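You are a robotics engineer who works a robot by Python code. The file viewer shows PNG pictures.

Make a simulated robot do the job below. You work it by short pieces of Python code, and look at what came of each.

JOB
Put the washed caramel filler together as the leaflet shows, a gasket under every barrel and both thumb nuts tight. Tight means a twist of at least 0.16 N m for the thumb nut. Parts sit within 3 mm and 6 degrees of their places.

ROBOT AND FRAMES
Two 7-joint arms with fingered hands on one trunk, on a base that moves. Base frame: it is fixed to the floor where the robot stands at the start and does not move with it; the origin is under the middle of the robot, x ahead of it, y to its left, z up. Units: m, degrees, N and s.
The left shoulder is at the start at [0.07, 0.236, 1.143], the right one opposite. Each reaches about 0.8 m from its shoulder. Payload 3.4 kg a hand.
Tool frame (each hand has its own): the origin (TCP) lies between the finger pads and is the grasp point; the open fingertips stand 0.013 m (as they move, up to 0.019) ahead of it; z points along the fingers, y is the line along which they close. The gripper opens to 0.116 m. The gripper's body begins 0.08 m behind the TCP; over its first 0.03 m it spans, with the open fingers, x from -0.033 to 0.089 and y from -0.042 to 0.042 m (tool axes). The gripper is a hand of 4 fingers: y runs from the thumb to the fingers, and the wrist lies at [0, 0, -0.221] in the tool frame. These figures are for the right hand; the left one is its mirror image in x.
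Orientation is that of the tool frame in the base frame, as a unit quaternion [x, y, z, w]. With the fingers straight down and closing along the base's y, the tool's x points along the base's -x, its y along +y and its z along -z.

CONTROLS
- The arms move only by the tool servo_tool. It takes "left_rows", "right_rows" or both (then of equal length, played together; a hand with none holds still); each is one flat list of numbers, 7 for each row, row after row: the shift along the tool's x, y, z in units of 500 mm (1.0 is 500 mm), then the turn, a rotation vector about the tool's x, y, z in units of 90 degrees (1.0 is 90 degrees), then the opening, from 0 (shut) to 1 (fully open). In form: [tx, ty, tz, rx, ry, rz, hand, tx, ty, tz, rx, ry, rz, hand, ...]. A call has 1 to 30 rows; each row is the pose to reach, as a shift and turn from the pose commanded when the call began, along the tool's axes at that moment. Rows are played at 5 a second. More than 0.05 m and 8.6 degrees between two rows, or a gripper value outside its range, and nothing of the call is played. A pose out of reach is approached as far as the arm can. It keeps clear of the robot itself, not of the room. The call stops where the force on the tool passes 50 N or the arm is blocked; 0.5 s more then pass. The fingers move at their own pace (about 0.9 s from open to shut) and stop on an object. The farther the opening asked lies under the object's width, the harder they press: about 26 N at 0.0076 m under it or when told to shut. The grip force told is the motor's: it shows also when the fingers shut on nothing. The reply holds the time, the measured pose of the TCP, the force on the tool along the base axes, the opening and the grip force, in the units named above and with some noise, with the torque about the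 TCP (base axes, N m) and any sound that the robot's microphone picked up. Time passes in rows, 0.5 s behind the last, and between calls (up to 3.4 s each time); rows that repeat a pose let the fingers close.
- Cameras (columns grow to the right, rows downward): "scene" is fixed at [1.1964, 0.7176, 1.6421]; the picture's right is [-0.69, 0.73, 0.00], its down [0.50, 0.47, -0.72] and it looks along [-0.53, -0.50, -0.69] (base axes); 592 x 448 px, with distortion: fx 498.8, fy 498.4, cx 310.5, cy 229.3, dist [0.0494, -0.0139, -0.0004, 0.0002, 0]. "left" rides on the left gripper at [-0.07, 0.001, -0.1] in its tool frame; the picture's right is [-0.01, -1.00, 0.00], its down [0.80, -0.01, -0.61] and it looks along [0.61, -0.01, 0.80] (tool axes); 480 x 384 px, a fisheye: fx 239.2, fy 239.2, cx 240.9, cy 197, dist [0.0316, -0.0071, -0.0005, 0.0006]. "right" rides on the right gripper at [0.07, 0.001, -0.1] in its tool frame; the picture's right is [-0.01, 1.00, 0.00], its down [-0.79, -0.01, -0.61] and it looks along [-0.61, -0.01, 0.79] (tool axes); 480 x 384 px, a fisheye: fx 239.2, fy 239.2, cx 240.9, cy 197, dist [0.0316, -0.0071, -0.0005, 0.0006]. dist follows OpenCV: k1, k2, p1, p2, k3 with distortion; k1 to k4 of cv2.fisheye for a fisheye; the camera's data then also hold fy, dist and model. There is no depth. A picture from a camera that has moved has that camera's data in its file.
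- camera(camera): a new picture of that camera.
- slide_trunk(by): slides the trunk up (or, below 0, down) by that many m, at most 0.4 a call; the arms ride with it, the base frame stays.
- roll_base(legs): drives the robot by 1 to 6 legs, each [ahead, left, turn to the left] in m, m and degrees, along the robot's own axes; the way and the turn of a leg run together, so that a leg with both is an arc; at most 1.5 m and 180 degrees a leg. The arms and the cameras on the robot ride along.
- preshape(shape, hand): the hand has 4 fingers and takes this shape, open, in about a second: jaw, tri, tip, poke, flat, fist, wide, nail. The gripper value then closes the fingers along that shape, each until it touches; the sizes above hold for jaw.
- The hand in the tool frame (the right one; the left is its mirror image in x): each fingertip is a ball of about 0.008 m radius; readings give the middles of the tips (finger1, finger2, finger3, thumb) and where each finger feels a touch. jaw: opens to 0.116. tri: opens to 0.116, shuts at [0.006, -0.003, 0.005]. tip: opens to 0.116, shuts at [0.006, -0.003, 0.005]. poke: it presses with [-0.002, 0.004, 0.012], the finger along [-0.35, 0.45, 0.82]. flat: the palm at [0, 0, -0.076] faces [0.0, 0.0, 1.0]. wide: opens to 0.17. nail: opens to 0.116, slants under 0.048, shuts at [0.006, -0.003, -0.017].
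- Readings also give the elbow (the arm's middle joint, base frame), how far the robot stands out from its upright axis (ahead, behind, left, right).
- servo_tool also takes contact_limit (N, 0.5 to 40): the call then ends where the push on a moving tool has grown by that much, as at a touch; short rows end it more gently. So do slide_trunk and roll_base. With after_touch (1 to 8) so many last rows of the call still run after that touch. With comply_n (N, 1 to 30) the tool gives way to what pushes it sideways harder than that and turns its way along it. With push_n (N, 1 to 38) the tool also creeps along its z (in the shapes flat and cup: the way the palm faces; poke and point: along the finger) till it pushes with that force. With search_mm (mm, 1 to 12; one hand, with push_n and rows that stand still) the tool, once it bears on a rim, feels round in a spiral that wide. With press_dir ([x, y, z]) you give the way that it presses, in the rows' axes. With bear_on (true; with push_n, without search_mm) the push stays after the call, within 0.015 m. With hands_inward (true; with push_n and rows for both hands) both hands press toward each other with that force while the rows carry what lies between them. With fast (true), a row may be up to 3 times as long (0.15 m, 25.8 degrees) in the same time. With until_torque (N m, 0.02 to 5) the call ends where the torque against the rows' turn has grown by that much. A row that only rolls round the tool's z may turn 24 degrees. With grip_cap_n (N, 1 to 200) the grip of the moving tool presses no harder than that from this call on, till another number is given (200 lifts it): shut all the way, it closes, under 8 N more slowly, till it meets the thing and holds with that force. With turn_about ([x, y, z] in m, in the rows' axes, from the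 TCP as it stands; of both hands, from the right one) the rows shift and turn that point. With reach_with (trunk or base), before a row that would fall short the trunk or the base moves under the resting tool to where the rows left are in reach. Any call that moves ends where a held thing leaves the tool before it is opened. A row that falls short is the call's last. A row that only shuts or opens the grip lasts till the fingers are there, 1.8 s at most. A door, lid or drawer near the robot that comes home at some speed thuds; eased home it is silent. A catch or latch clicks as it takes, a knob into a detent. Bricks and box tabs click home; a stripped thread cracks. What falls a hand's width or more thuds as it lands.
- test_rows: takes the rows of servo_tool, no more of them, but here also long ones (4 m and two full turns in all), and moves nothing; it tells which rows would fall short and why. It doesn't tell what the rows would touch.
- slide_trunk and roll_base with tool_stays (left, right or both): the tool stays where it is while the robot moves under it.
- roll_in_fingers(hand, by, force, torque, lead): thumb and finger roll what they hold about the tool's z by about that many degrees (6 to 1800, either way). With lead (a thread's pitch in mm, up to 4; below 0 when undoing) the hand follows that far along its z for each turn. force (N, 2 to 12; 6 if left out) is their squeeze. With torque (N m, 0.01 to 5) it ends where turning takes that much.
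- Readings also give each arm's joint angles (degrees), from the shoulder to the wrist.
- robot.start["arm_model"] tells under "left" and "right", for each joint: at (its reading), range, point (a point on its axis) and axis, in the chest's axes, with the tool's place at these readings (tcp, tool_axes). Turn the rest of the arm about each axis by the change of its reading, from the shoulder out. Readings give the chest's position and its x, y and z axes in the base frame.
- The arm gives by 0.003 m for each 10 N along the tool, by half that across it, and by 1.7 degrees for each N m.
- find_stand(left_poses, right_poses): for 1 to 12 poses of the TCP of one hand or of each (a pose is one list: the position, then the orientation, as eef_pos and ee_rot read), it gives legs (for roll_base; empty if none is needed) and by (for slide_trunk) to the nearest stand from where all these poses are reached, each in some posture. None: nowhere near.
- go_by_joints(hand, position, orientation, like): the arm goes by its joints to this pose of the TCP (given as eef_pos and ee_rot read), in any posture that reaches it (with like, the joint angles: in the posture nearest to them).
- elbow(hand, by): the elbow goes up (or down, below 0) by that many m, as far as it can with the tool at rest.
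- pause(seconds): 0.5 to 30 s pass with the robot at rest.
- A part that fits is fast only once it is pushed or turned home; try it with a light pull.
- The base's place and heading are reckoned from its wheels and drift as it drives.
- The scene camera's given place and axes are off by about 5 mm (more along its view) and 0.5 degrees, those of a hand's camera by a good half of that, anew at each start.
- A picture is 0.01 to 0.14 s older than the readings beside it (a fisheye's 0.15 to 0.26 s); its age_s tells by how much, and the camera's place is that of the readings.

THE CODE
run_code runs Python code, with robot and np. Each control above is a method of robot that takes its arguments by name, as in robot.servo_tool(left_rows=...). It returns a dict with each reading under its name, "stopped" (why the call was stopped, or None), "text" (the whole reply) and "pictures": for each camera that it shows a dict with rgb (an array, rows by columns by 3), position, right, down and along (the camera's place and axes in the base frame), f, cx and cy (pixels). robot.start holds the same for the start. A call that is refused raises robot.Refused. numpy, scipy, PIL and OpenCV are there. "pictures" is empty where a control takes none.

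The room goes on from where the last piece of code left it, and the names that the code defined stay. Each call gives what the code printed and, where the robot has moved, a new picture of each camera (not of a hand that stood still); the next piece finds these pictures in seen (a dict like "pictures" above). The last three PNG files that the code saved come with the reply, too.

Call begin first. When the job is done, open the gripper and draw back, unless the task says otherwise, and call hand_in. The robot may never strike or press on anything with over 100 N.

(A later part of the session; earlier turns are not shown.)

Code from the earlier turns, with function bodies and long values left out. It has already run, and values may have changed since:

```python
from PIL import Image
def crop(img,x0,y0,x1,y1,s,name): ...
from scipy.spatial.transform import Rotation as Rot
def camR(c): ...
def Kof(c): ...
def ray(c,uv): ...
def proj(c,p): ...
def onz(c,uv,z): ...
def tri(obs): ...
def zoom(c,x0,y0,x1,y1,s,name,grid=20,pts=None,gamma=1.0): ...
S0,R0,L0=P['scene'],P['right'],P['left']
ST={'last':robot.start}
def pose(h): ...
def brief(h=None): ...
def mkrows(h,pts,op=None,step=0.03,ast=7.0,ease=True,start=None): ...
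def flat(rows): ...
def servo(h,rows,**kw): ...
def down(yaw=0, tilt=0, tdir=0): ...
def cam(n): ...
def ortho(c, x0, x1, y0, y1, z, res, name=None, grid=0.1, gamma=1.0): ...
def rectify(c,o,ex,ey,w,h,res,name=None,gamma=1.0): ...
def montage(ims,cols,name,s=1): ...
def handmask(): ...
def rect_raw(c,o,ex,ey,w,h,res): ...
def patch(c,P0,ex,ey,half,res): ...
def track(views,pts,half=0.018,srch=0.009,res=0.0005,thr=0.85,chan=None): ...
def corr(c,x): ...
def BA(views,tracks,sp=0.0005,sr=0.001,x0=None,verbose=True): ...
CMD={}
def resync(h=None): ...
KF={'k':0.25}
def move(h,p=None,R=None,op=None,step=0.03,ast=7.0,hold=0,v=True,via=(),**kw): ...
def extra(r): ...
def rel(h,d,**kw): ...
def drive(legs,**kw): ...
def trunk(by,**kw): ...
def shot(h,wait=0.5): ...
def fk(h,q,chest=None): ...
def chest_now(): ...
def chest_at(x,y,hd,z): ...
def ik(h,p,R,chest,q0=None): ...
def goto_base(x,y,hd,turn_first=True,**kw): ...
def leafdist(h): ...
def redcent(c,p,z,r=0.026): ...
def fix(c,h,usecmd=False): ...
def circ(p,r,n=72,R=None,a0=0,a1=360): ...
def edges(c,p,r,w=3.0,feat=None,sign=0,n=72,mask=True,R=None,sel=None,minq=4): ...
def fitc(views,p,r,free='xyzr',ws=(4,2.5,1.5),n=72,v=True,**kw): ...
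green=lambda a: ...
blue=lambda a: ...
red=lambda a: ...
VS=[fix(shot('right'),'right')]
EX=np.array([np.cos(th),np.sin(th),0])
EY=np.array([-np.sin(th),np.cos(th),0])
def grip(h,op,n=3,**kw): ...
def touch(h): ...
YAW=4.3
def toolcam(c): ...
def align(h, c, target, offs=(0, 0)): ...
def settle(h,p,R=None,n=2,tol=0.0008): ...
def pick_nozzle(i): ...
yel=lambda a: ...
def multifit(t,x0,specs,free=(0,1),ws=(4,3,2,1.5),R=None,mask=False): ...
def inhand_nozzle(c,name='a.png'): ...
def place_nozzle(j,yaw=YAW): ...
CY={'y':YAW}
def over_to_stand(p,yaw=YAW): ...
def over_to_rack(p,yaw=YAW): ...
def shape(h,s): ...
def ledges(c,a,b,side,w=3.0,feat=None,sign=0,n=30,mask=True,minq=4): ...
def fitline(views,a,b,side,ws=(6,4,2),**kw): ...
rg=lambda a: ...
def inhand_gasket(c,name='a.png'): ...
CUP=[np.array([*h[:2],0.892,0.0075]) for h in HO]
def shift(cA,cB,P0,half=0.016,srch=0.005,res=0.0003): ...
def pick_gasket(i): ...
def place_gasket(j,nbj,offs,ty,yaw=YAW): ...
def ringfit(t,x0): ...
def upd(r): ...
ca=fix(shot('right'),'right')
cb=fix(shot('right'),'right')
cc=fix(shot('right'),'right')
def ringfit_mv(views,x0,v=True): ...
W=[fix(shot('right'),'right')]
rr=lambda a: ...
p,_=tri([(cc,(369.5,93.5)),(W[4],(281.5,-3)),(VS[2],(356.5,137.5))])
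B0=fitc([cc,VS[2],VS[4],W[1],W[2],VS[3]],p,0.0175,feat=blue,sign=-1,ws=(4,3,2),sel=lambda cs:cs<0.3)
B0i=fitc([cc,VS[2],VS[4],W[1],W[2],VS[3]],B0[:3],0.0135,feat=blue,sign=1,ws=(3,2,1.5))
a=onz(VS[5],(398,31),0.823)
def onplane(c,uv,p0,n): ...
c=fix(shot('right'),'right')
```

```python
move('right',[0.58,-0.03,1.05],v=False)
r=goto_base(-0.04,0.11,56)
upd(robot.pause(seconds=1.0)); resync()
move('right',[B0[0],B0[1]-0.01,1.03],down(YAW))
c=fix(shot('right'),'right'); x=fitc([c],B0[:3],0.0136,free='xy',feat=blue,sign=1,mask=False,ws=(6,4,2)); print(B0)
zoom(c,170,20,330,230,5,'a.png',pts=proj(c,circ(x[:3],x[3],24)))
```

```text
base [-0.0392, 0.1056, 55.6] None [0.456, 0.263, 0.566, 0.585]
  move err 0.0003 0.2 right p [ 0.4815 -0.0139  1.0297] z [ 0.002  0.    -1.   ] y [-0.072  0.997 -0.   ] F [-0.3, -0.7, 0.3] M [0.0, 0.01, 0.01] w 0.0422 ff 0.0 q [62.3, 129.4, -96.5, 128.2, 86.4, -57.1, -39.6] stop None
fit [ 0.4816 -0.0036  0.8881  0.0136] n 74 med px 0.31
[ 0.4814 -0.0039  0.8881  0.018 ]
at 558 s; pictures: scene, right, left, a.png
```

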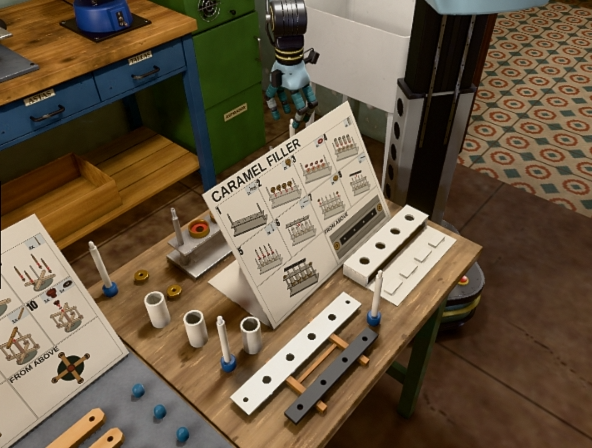

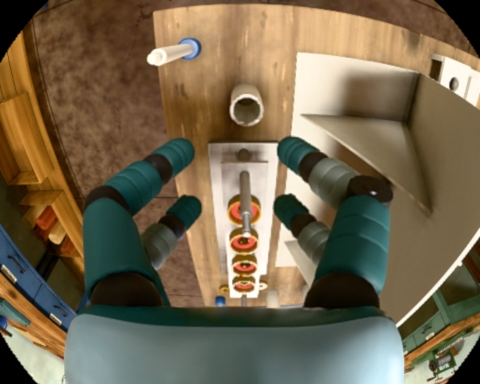

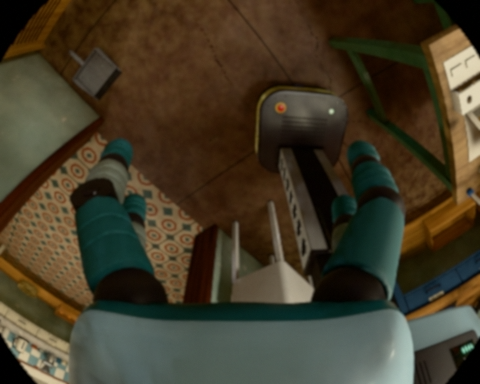

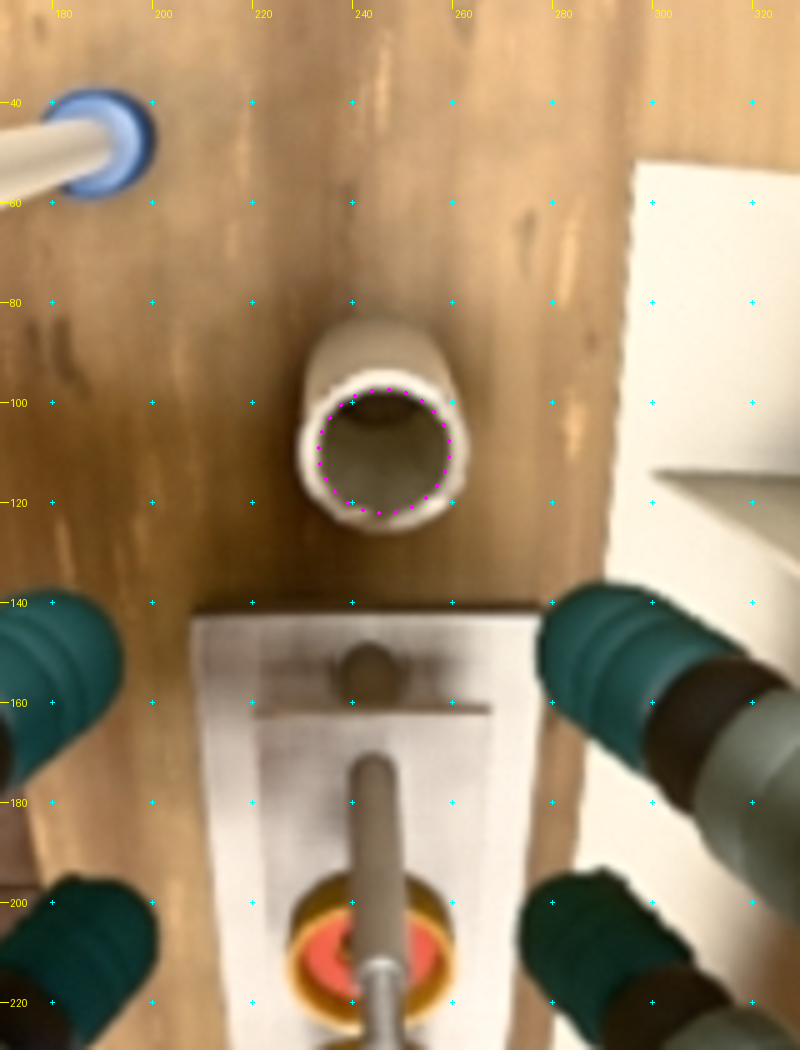

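```python
def inhand_barrel(c,name='a.png',zt=0.0075):
    t=toolcam(c); y0=np.array([k for k in ST['last']['right_touch'] if k])[:,1].mean()
    top,n,e=multifit(t,[0,y0,zt],[(0,0.0136,None,blue,1),(0,0.018,lambda cs:cs<-0.9,blue,0)],free=(0,1,2),ws=(5,3,2,1.5))
    bot,n2,e2=multifit(t,top-[0,0,0.068],[(0,0.018,lambda cs:cs>0.2,None,0)],ws=(4,3,2))
    print('in hand top',top,n,e,'bottom',bot,n2,e2,'touch y %.4f'%y0)
    if name: zoom(t,170,85,310,235,6,name,pts=np.vstack([proj(t,circ(top,0.0136,24)),proj(t,circ(top,0.018,24)),proj(t,circ(bot,0.018,36))]),gamma=0.8)
    return top,bot
def pick_barrel(B,yaw=YAW,zup=1.07):
    move('right',[B[0],B[1],0.945],down(yaw),step=0.02,v=False); print(leafdist('right'))
    c=fix(shot('right'),'right'); x=fitc([c],B[:3],0.0136,free='xy',feat=blue,sign=1,mask=False); assert np.linalg.norm(x[:2]-B[:2])<0.004
    t=align('right',c,x)
    r=move('right',[t[0],t[1],0.88],step=0.008,contact_limit=3,hold=1); assert not r['stopped']; print(leafdist('right'))
    c=fix(shot('right'),'right'); tc=toolcam(c); x=fitc([tc],[0,0,0.008],0.0136,free='xyz',feat=blue,sign=1,mask=False)
    r=grip('right',0.0,n=5,grip_cap_n=7); brief('right'); print(touch('right'))
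    rel('right',[0,0,0.02],step=0.005,v=False)
    c=fix(shot('right'),'right'); print(touch('right'),ST['last']['right_mean force']); return c
c=pick_barrel(x); inhand_barrel(c)
```

```text
[0.347 0.139 0.117]
fit [ 0.4809 -0.0034  0.8881  0.0136] n 55 med px 0.34
  move err 0.0009 0.2 right p [ 0.4803 -0.0032  0.8794] z [ 0.002  0.002 -1.   ] y [-0.072  0.997  0.002] F [-0.6, -0.6, 0.0] M [0.03, 0.01, 0.01] w 0.0422 ff 0.1 q [59.3, 102.6, -117.8, 109.4, 71.6, -33.6, -23.6] stop None
[0.332 0.117 0.117]
fit [-0.0033  0.0003  0.0149  0.0136] n 63 med px 0.20
right p [ 0.4804 -0.0031  0.8792] z [ 0.002  0.002 -1.   ] y [-0.072  0.997  0.002] F [-0.2, -0.2, 0.2] M [0.0, 0.0, 0.03] w 0.0144 ff 6.0 q [59.3, 102.5, -117.8, 109.3, 71.6, -33.6, -23.5] stop None
{'right_touch': [[0.0127, 0.0106, 0.0044], [-0.0149, 0.0092, 0.0045], [-0.0141, -0.0115, 0.0048], [0.014, -0.0103, 0.004]]}
{'right_touch': [[0.0125, 0.0105, 0.0034], [-0.0151, 0.0115, 0.0042], [-0.0154, -0.0122, 0.0049], [0.0137, -0.0087, 0.0029]]} [0.14, -0.21, -0.44]
in hand top [-0.003   0.0004  0.015 ] [55, 0] 0.19 bottom [-0.0021  0.0006 -0.053 ] [31] 0.24 touch y 0.0003
at 569 s; pictures: scene, right, a.png
```

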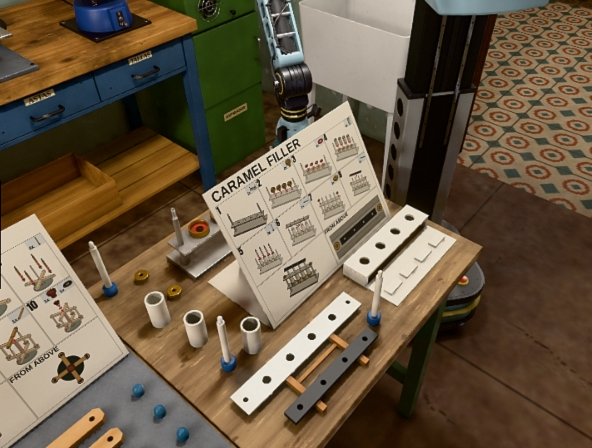

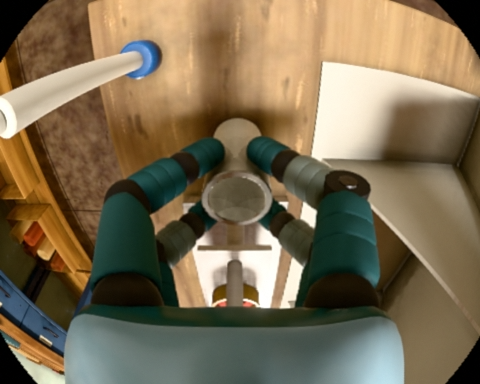

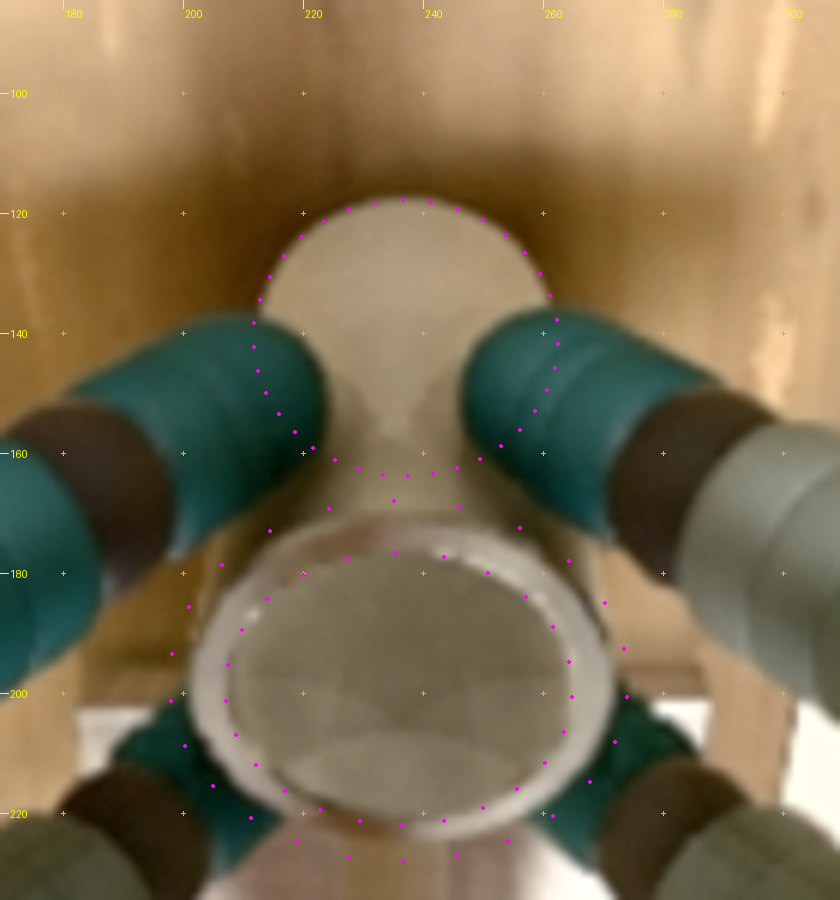

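```python
t=toolcam(c); print(fitc([t],[0,0,0.0085],0.0145,free='xyr',feat=blue,sign=1,mask=False)); print(fitc([t],[0,0,0.0085],0.0178,free='xyr',feat=blue,sign=-1,mask=False,ws=(2,1.5)))
def inhand_barrel(c,name='a.png',zt=0.0085):
    t=toolcam(c); y0=np.array([k for k in ST['last']['right_touch'] if k])[:,1].mean()
    top,n,e=multifit(t,[0,y0,zt],[(0,0.0145,None,blue,1),(0,0.0178,None,blue,-1)],free=(0,1),ws=(3,2,1.5))
    bot,n2,e2=multifit(t,top-[0,0,0.068],[(0,0.018,lambda cs:cs>0.25,None,0)],ws=(3,2,1.5))
    print('in hand top',top,n,e,'bottom',bot,n2,e2,'touch y %.4f'%y0)
    if name: zoom(t,170,85,310,235,6,name,pts=np.vstack([proj(t,circ(top,0.0145,24)),proj(t,circ(top,0.0178,24)),proj(t,circ(bot,0.018,36))]),gamma=0.8)
    return top,bot
top,bot=inhand_barrel(c,None)
move('right',[CUP[0][0],CUP[0][1],1.065],via=[([CMD['right'][0][0],CMD['right'][0][1],1.07],None)],step=0.025)
c=fix(shot('right'),'right'); inhand_barrel(c,None)
RIM=0.904
zoom(c,180,50,300,170,8,'a.png',pts=np.vstack([proj(c,circ([*CUP[0][:2],RIM],0.0218,24)),proj(c,circ([*CUP[0][:2],0.8886],0.0218,24)),proj(c,circ([*CUP[0][:2],0.892],0.0075,12))]))
```

```text
fit [0.0022 0.0003 0.0085 0.0146] n 58 med px 0.19
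[0.0022 0.0003 0.0085 0.0146]
fit [0.0007 0.0007 0.0085 0.0182] n 44 med px 0.21
[0.0007 0.0007 0.0085 0.0182]
in hand top [0.0022 0.0004 0.0085] [56, 60] 0.42 bottom [-0.      0.0005 -0.0595] [30] 0.07 touch y 0.0003
  move err 0.0011 0.1 right p [0.6114 0.0035 1.0646] z [ 0.  0. -1.] y [-0.072  0.997  0.   ] F [0.2, -0.6, -0.8] M [0.01, -0.02, 0.02] w 0.0131 ff 7.4 q [65.1, 111.8, -84.8, 98.6, 96.7, -70.7, -52.4] stop None
in hand top [0.0014 0.0005 0.0085] [72, 61] 0.33 bottom [ 0.0008 -0.0001 -0.0595] [28] 0.1 touch y 0.0001
at 574 s; pictures: scene, right, a.png
```

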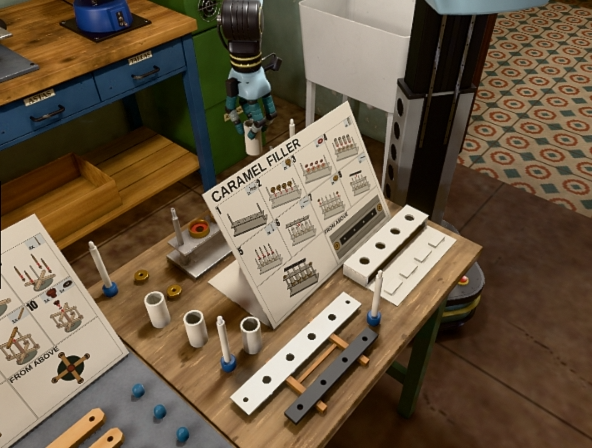

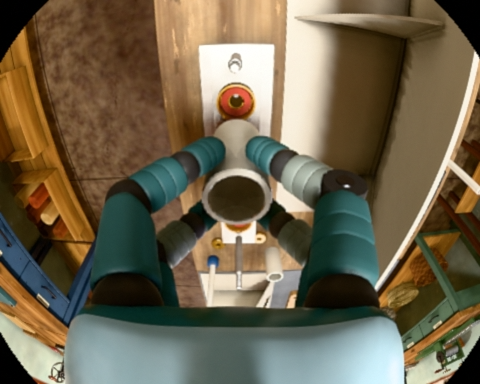

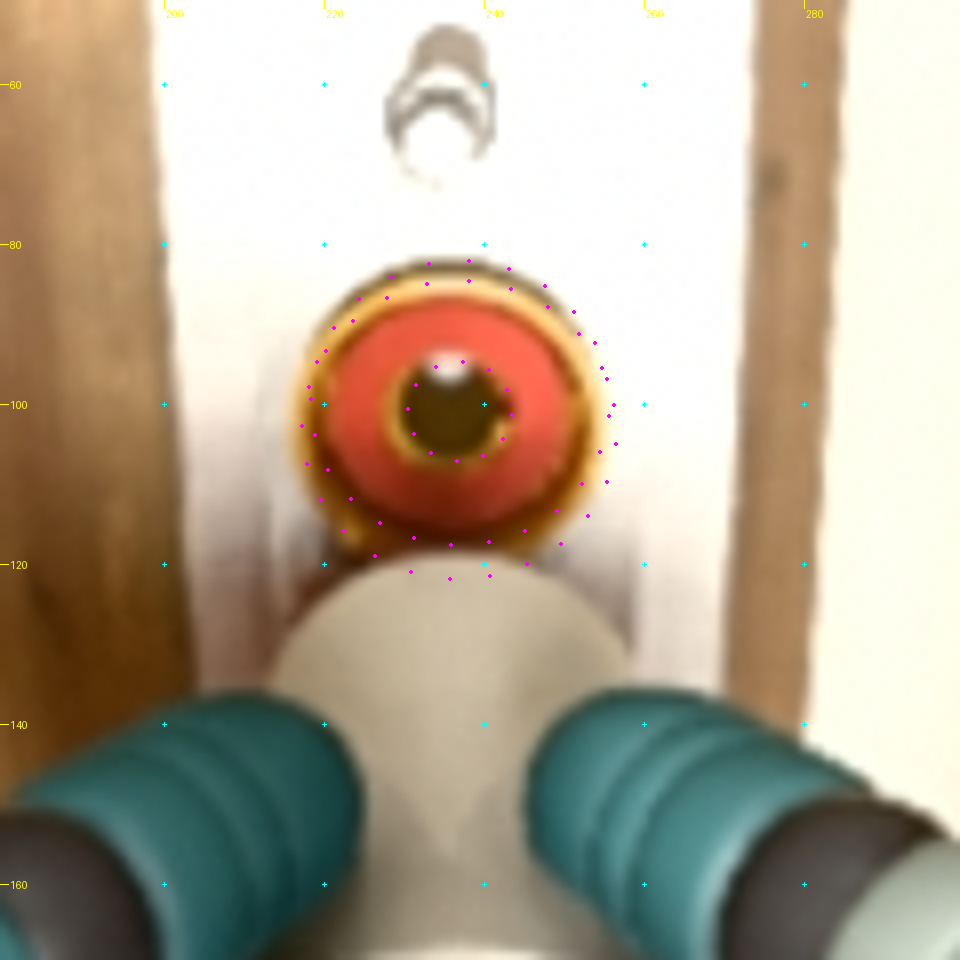

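```python
def cup_from(c,j,sel=lambda cs:cs>0.25):
    x,n,e=multifit(c,[*CUP[j][:2],0.8886],[(0,0.0218,sel,blue,1)],ws=(4,3,2,1.5)); return x,n,e
def barrel_err(c,j,name='a.png'):
    top,bot=inhand_barrel(c,None); x,n,e=cup_from(c,j)
    F=c['tR']*Rot.from_quat([0,1,0,0]); b=c['tp']+F.apply(bot); err=(b-x)[:2]; print('cup',x,n,e,'err mm',err*1e3)
    if name: zoom(c,190,80,290,160,9,name,pts=np.vstack([proj(c,circ(x,0.0218,48)),proj(c,circ(b,0.018,48))]),gamma=0.8)
    return err
move('right',[CUP[0][0]-0.0005,CUP[0][1]-0.001,0.975],step=0.02)
c=fix(shot('right'),'right'); err=barrel_err(c,0)
```

```text
move err 0.0016 0.1 right p [0.6105 0.002  0.9735] z [ 0.002  0.002 -1.   ] y [-0.072  0.997  0.002] F [0.2, -0.1, -0.1] M [0.01, 0.0, 0.04] w 0.0131 ff 7.0 q [60.0, 103.8, -95.4, 92.4, 96.7, -55.0, -52.4] stop None
in hand top [0.0013 0.0006 0.0085] [72, 58] 0.36 bottom [ 0.0007 -0.     -0.0595] [26] 0.09 touch y -0.0001
cup [0.6114 0.0017 0.8886] [24] 0.07 err mm [-0.4929  0.0128]
at 576 s; pictures: scene, right, a.png
```

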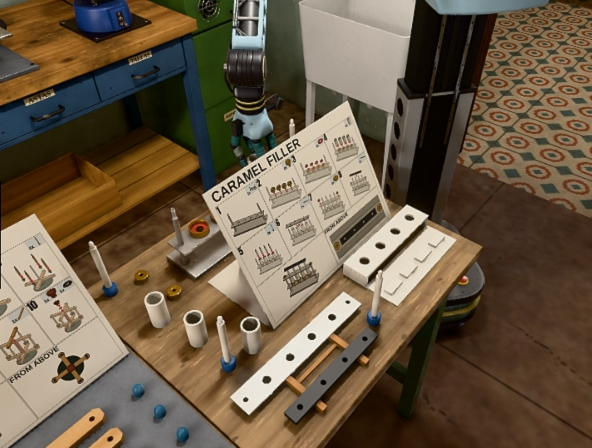

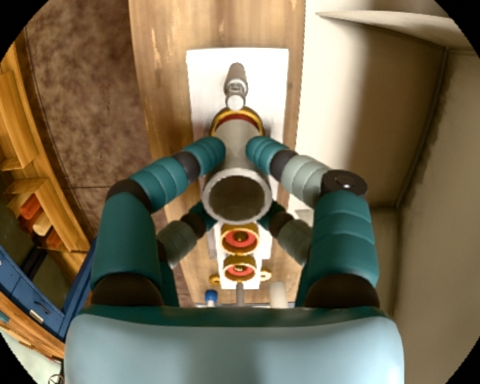

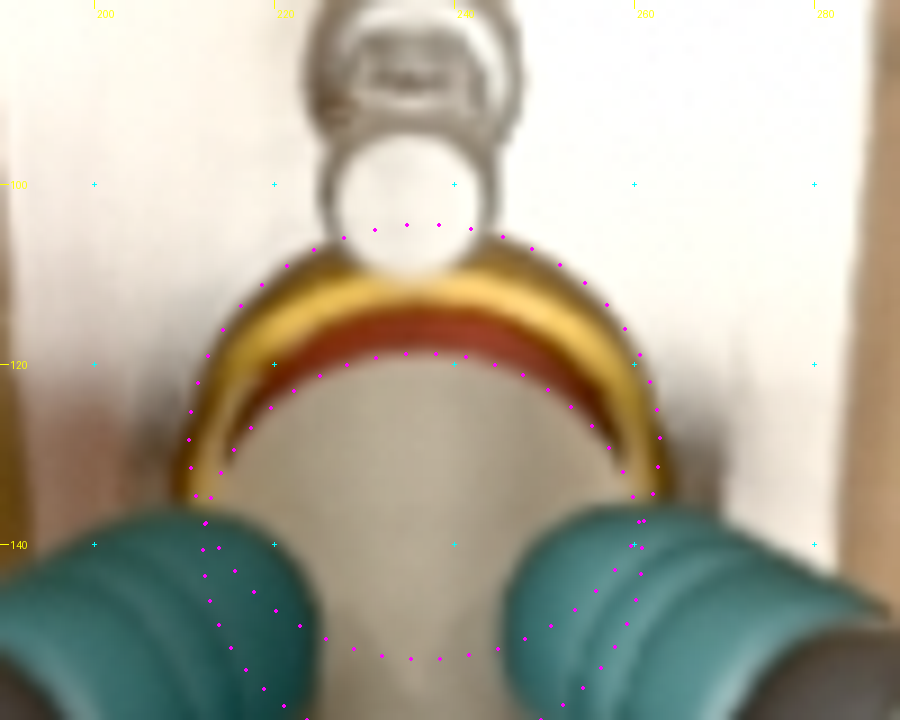

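```python
KF['k']=0
p=CMD['right'][0].copy(); p[:2]-=err*0.7
r=move('right',[p[0],p[1],0.949],step=0.003,contact_limit=3,hold=1); KF['k']=0.3
c=fix(shot('right'),'right'); err=barrel_err(c,0); print(c['tp'],ST['last']['right_mean force'])
```

```text
!! stopped in row 10 (right hand): the force on the tool changed by as much as was asked; the commanded pose now lies on the row's line, as far along as the tool got []
  move err 0.0084 0.1 right p [0.6095 0.0018 0.9573] z [ 0.  0. -1.] y [-0.072  0.997  0.   ] F [-0.4, 0.3, 0.1] M [-0.02, 0.0, -0.01] w 0.0135 ff 7.1 q [58.8, 101.6, -97.0, 90.3, 97.3, -52.4, -52.7] stop stopped in row 10 (right hand): the force on the tool changed by as much as was asked; the commanded pose now lies on the row's line, as far along as the tool got
in hand top [0.0016 0.0003 0.0085] [71, 53] 0.38 bottom [ 0.0007  0.0002 -0.0595] [22] 0.21 touch y -0.0004
cup [0.6098 0.0029 0.8886] [22] 0.06 err mm [0.1333 0.1007]
[0.6093 0.0027 0.9573] [-0.31, -0.07, 0.33]
at 579 s; pictures: scene, right, a.png
```

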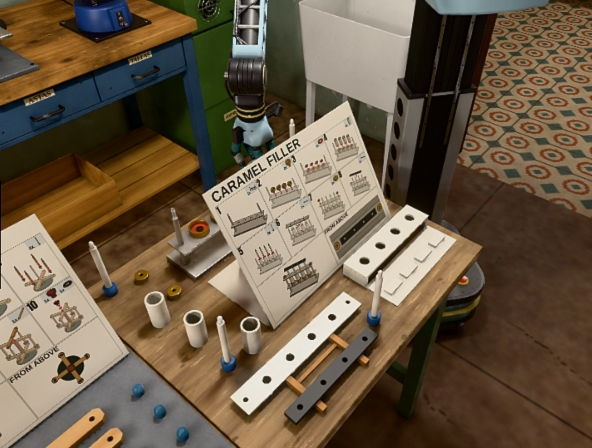

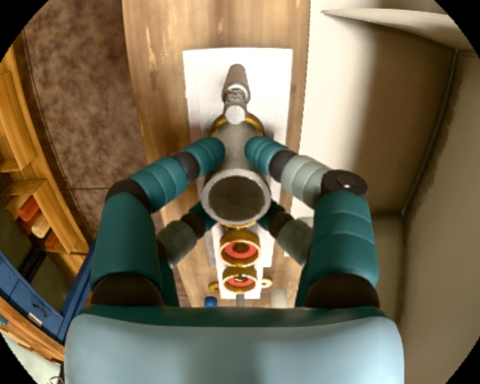

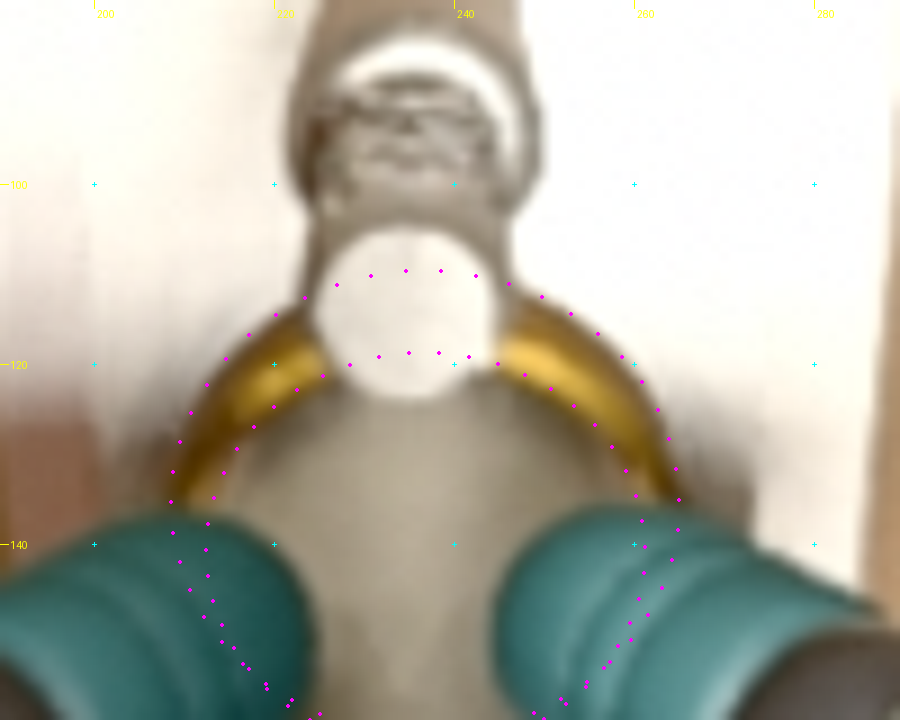

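```python
def release_barrel(j):
    r=servo('right',[[0,0,0,0,0,0,0.0]]*6,push_n=4); resync('right'); brief('right'); extra(r)
    r=servo('right',[[0,0,0,0,0,0,o_] for o_ in (0.16,0.2,0.27,0.36,0.36)]); extra(r); resync('right'); print('touch after opening',touch('right'))
    assert not touch('right')
    rel('right',[0,0,0.065],step=0.015,v=False)
    c=fix(shot('right'),'right')
    x,n,e=multifit(c,[*CUP[j][:2],0.965],[(0,0.0145,None,blue,1)],ws=(4,3,2,1.5)); print('top',x,n,e,'cup',cup_from(c,j))
    zoom(c,180,70,300,190,7,'a.png',pts=proj(c,circ(x,0.0145,24)),gamma=0.8); return c
c=release_barrel(0)
```

```text
right p [0.61   0.0023 0.9561] z [ 0.002  0.002 -1.   ] y [-0.072  0.997  0.002] F [-0.8, -0.8, 2.1] M [0.0, 0.04, -0.01] w 0.0144 ff 7.1 q [58.8, 101.4, -97.1, 90.0, 97.4, -52.2, -52.8] stop None
touch after opening {}
top [0.6115 0.0034 0.965 ] [72] 0.21 cup (array([0.6108, 0.0024, 0.8886]), [30], 0.1)
at 585 s; pictures: scene, right, a.png
```

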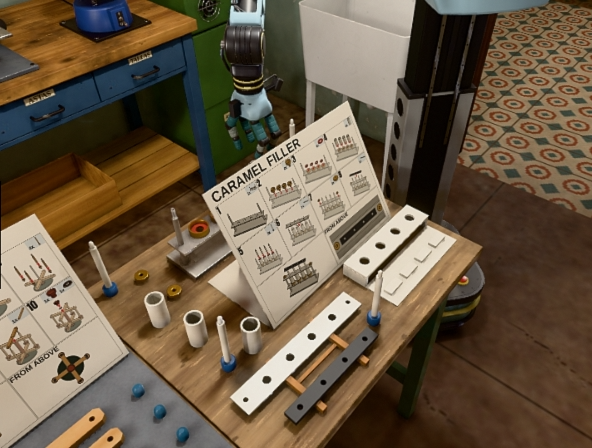

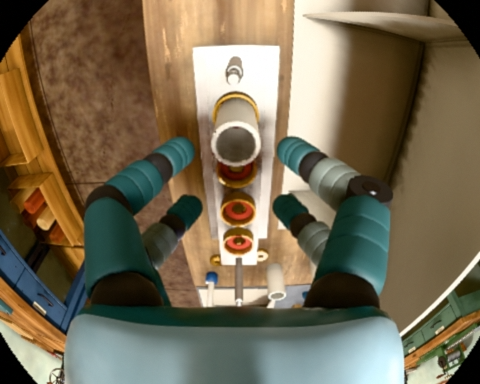

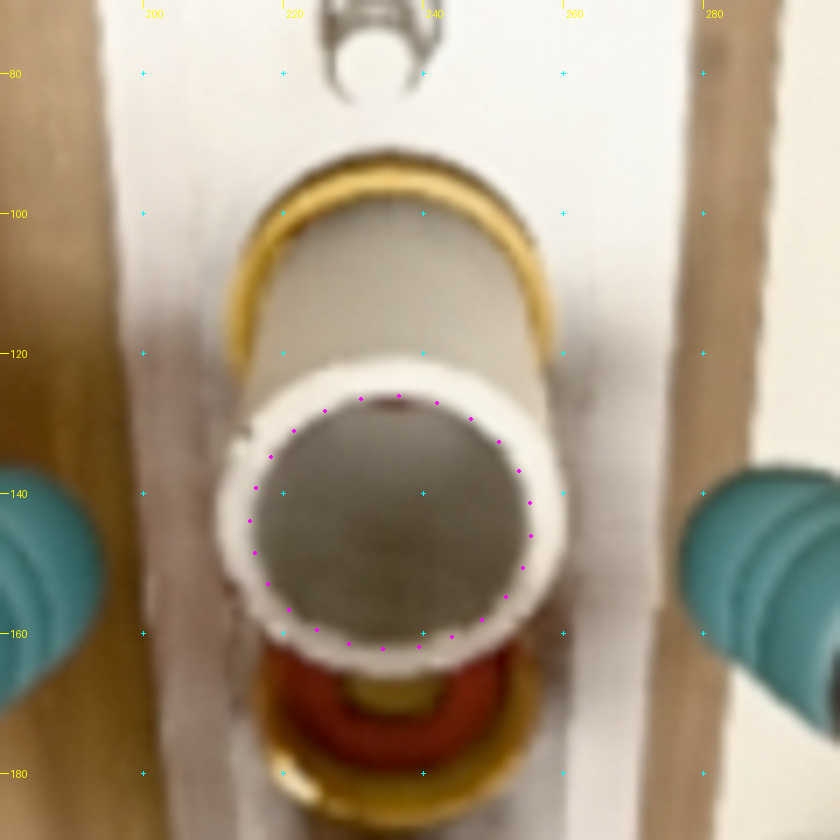

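```python
def rp(x,y,z):
    bx,by,bh=ST['last']['robot x, y, heading']; return np.array([bx,by,0])+Rot.from_euler('z',bh,degrees=True).apply([x,y,z])
def heading(): return ST['last']['robot x, y, heading'][2]
p=CMD['right'][0]
move('right',rp(0.40,-0.22,1.22),down(heading()),via=[([p[0],p[1],1.2],None)])
r=goto_base(0.0,0.05,94)
move('left',rp(0.38,0.2,1.22),down(heading()+0,25,heading()+180))
c=fix(shot('left'),'left'); Image.fromarray(c['rgb']).resize((960,768),Image.BICUBIC).save('a.png')
```

```text
move err 0.0038 0.4 right p [0.3647 0.3107 1.2209] z [-0.002 -0.005 -1.   ] y [-0.827  0.562 -0.002] F [0.8, 0.1, 0.1] M [-0.03, 0.01, -0.03] w 0.0407 ff 0.1 q [83.5, 60.6, -64.8, 121.3, 97.8, -108.3, -28.7] stop None
base [0.0025, 0.0585, 95.1] None [0.457, 0.263, 0.569, 0.531]
  move err 0.0036 0.1 left p [-0.2289  0.417   1.2223] z [ 0.037 -0.42  -0.907] y [-0.996 -0.088  0.001] F [0.4, 0.8, 0.2] M [-0.04, -0.01, -0.03] w 0.1159 ff 0.1 q [101.7, 48.7, -90.8, 102.0, -59.7, 110.1, -31.5] stop None
at 597 s; pictures: scene, right, left, a.png
```

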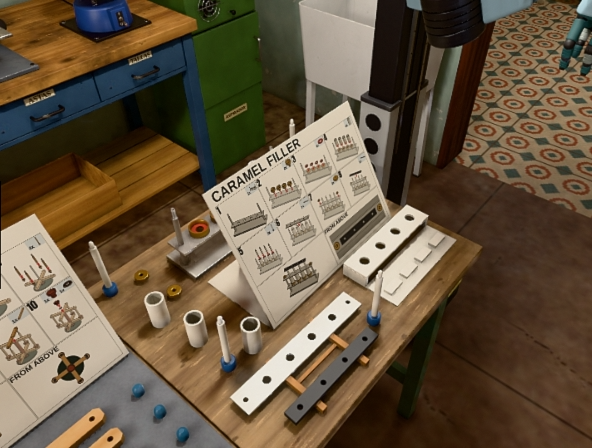

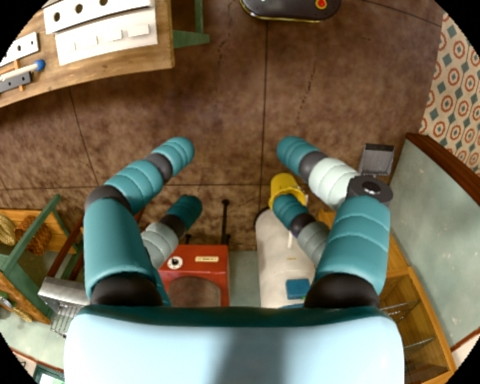

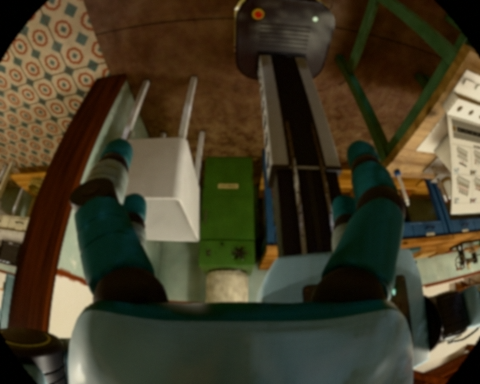

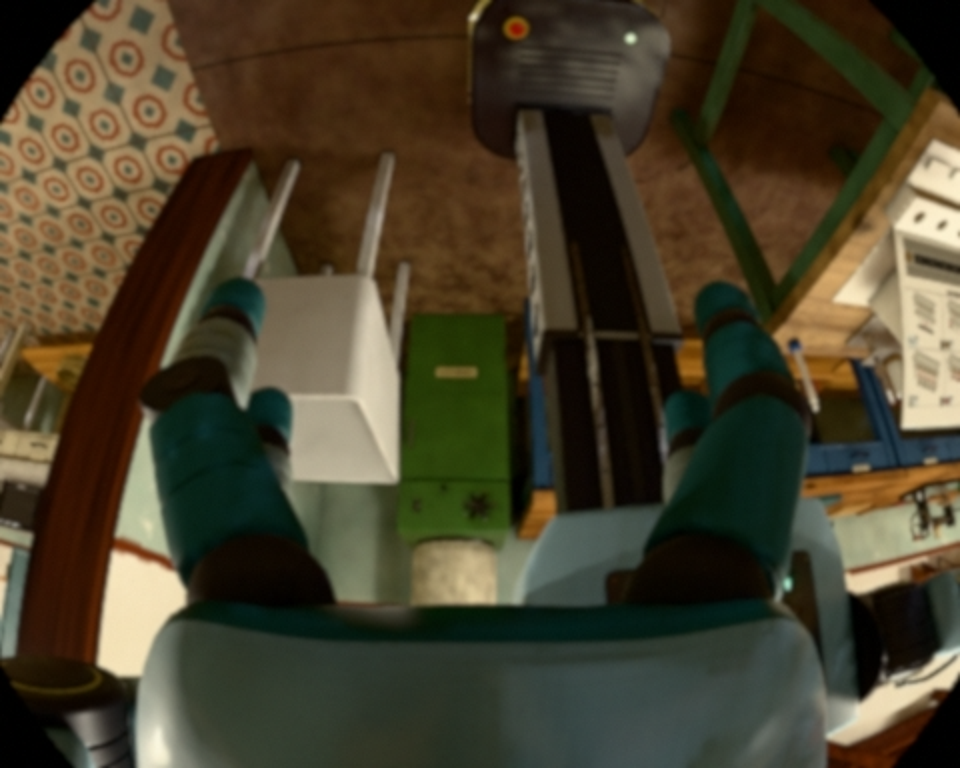

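```python
for nm,uv in [('sink leg',(194,78)),('sink leg2',(147,81)),('sink leg3',(202,132)),('cab',(207,157)),('cab2',(252,158)),('table leg',(340,57)),('door',(126,75))]: print(nm,onz(c,uv,0))
print('sink rim',onz(c,(180,199),0.85),onz(c,(198,240),0.85))
move('left',rp(0.38,0.22,1.22),down(heading()))
print(ST['last']['stands out'],ST['last']['left_elbow'],ST['last']['right_elbow'])
```

```text
sink leg [-0.4457 -0.3484  0.    ]
sink leg2 [-0.7547 -0.3683  0.    ]
sink leg3 [-0.4095 -0.8489  0.    ]
cab [-0.3775 -1.1689  0.    ]
cab2 [ 0.0199 -1.1505  0.    ]
table leg [ 0.4099 -0.0789  0.    ]
door [-0.8887 -0.312   0.    ]
sink rim [-0.4031 -0.3336  0.85  ] [-0.3677 -0.8737  0.85  ]
  move err 0.0025 0.2 left p [-0.2494  0.4156  1.2215] z [-0.003  0.003 -1.   ] y [-0.996 -0.089  0.003] F [-0.3, 0.0, -0.4] M [0.02, -0.01, 0.01] w 0.1159 ff 0.0 q [104.9, 63.1, -87.0, 124.1, -75.5, 99.4, -27.8] stop None
[0.476, 0.263, 0.53, 0.532] [-0.4829, 0.2266, 1.389] [0.4401, 0.3269, 1.3431]
at 598 s; pictures: scene, left
```

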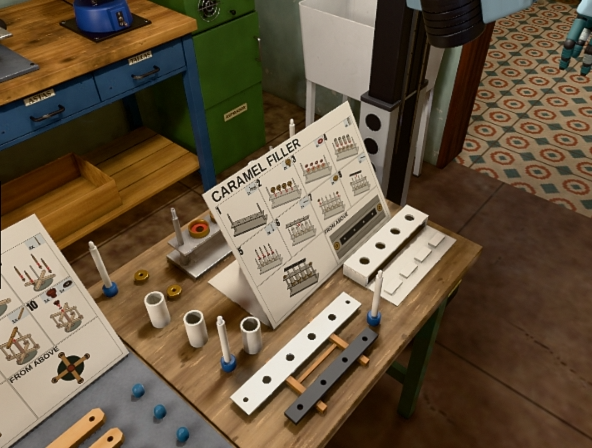

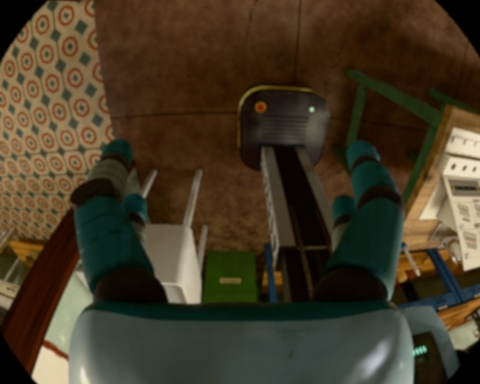

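```python
goto_base(0.04,-0.49,95.1)
goto_base(0.72,-0.45,heading())
upd(robot.pause(seconds=1.0)); resync()
```

```text
base [0.0363, -0.4965, 94.9] None [0.479, 0.263, 0.53, 0.532]
base [0.7352, -0.4433, 94.3] None [0.476, 0.263, 0.532, 0.531]
at 607 s; pictures: scene, right, left
```

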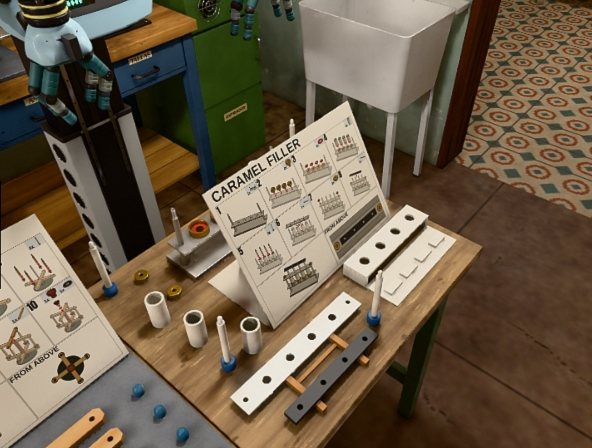

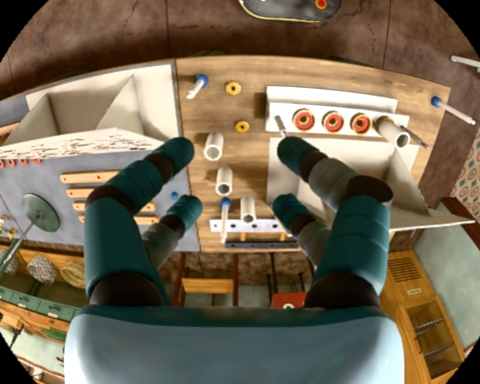

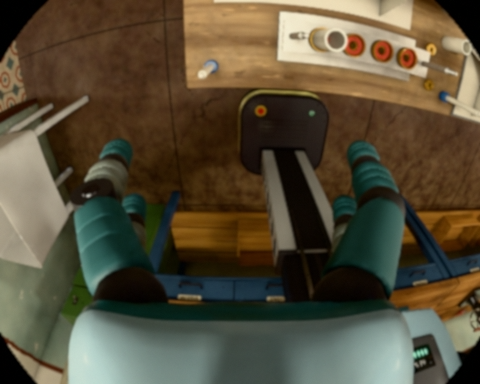

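```python
cA=fix(shot('right'),'right')
ortho(cA,0.35,1.25,-0.2,0.5,0.895,0.001,'a.png',grid=0.05)
zoom(cA,170,0,340,240,5,'b.png',grid=10)
```

```text
at 607 s; pictures: scene, a.png, b.png
```

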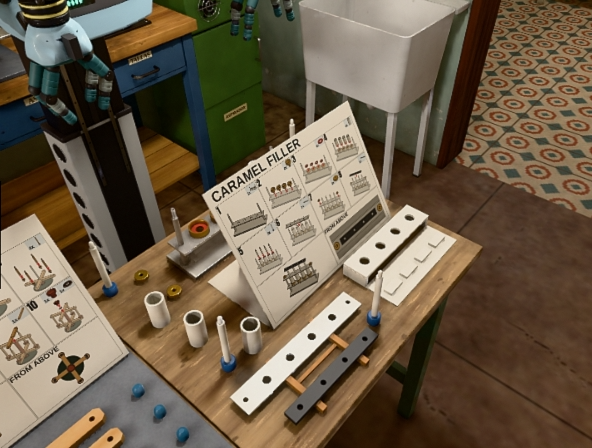

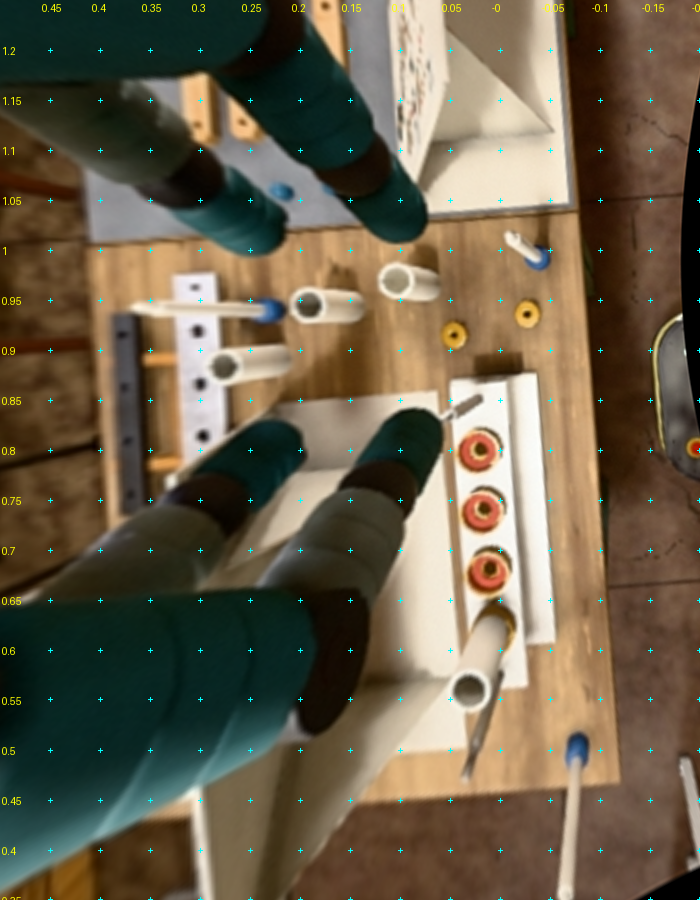

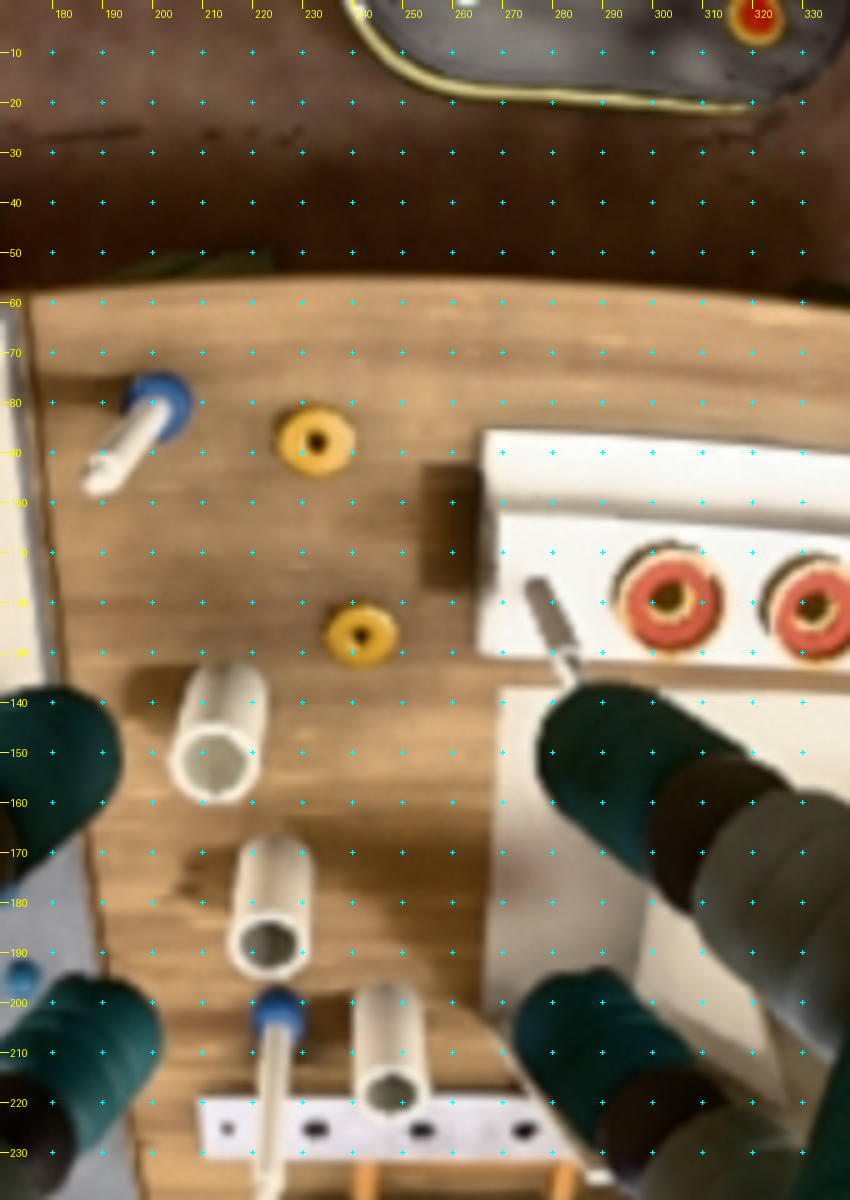

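```python
drive([[0.12,0,0]]); trunk(-0.05); upd(robot.pause(seconds=1.0)); resync()
LEAF=[np.array([0.427,0.106,1.092]),EX,EY*0.46+np.array([0,0,-0.888])]
LEAF2=[np.array([1.08,0.02,1.092]),EX,EY*0.46+np.array([0,0,-0.888])]
def leafdist(h):
    _,_,pts=fk(h,ST['last'][h+'_joint angles'],chest_now())
    A=np.array([L[0]+a*L[1]+b*L[2] for L in (LEAF,LEAF2) for a in np.linspace(0,0.43,22) for b in np.linspace(0,0.31,16)])
    def dd(a,b): return min(np.linalg.norm(A-(a+(b-a)*t),axis=1).min() for t in np.linspace(0,1,15))
    return np.round([dd(pts[1],pts[3]),dd(pts[3],pts[5]),dd(pts[5],pose(h)[0])],3)
U=[]
for p,R in [([0.95,0.16,1.15],down(94)),([0.95,0.10,1.13],down(4)),([0.93,0.08,1.13],down(184)),([0.80,0.0,1.08],down(94))]:
    move('right',p,R,via=[(None,down(94))] if len(U)==2 else ([([0.82,0.0,1.14],down(94))] if len(U)==3 else [])); print(leafdist('right')); U.append(fix(shot('right'),'right'))
CY['y']=94
montage([k['rgb'] for k in U],2,'a.png',1.5)
```

```text
base [0.7244, -0.3295, 94.5] None [0.474, 0.263, 0.531, 0.532]
chest [0.7254, -0.3295, 1.2947] None
  move err 0.0014 0.2 right p [0.949  0.1596 1.1509] z [-0.003  0.003 -1.   ] y [-0.997 -0.071  0.003] F [0.6, 0.5, -0.8] M [-0.01, 0.0, 0.0] w 0.0407 ff 0.0 q [82.7, 56.1, -67.2, 102.7, 89.5, -106.9, -44.0] stop None
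[0.207 0.207 0.112]
  move err 0.0022 0.3 right p [0.9509 0.1007 1.1281] z [ 0.004 -0.002 -1.   ] y [-0.066  0.998 -0.002] F [-0.4, -0.2, 1.2] M [0.0, -0.02, -0.02] w 0.0407 ff 0.1 q [76.8, 65.2, -65.0, 118.9, 91.3, -104.2, 53.3] stop None
[0.218 0.214 0.108]
  move err 0.0016 0.2 right p [0.9285 0.0806 1.1299] z [ 0.002 -0.002 -1.   ] y [ 0.07  -0.998  0.002] F [0.0, -0.5, -0.2] M [-0.03, 0.01, 0.02] w 0.0407 ff 0.1 q [76.3, 63.8, -64.6, 123.4, 92.0, -104.2, -121.0] stop None
[0.216 0.215 0.1  ]
  move err 0.0009 0.3 right p [ 0.7998 -0.0005  1.0807] z [-0.001 -0.004 -1.   ] y [-0.998 -0.068  0.002] F [0.6, 0.2, 1.1] M [0.01, 0.04, 0.0] w 0.0407 ff 0.2 q [80.5, 42.8, -79.6, 132.5, 87.6, -97.4, -0.5] stop None
[0.176 0.176 0.134]
at 631 s; pictures: scene, right, left, a.png
```

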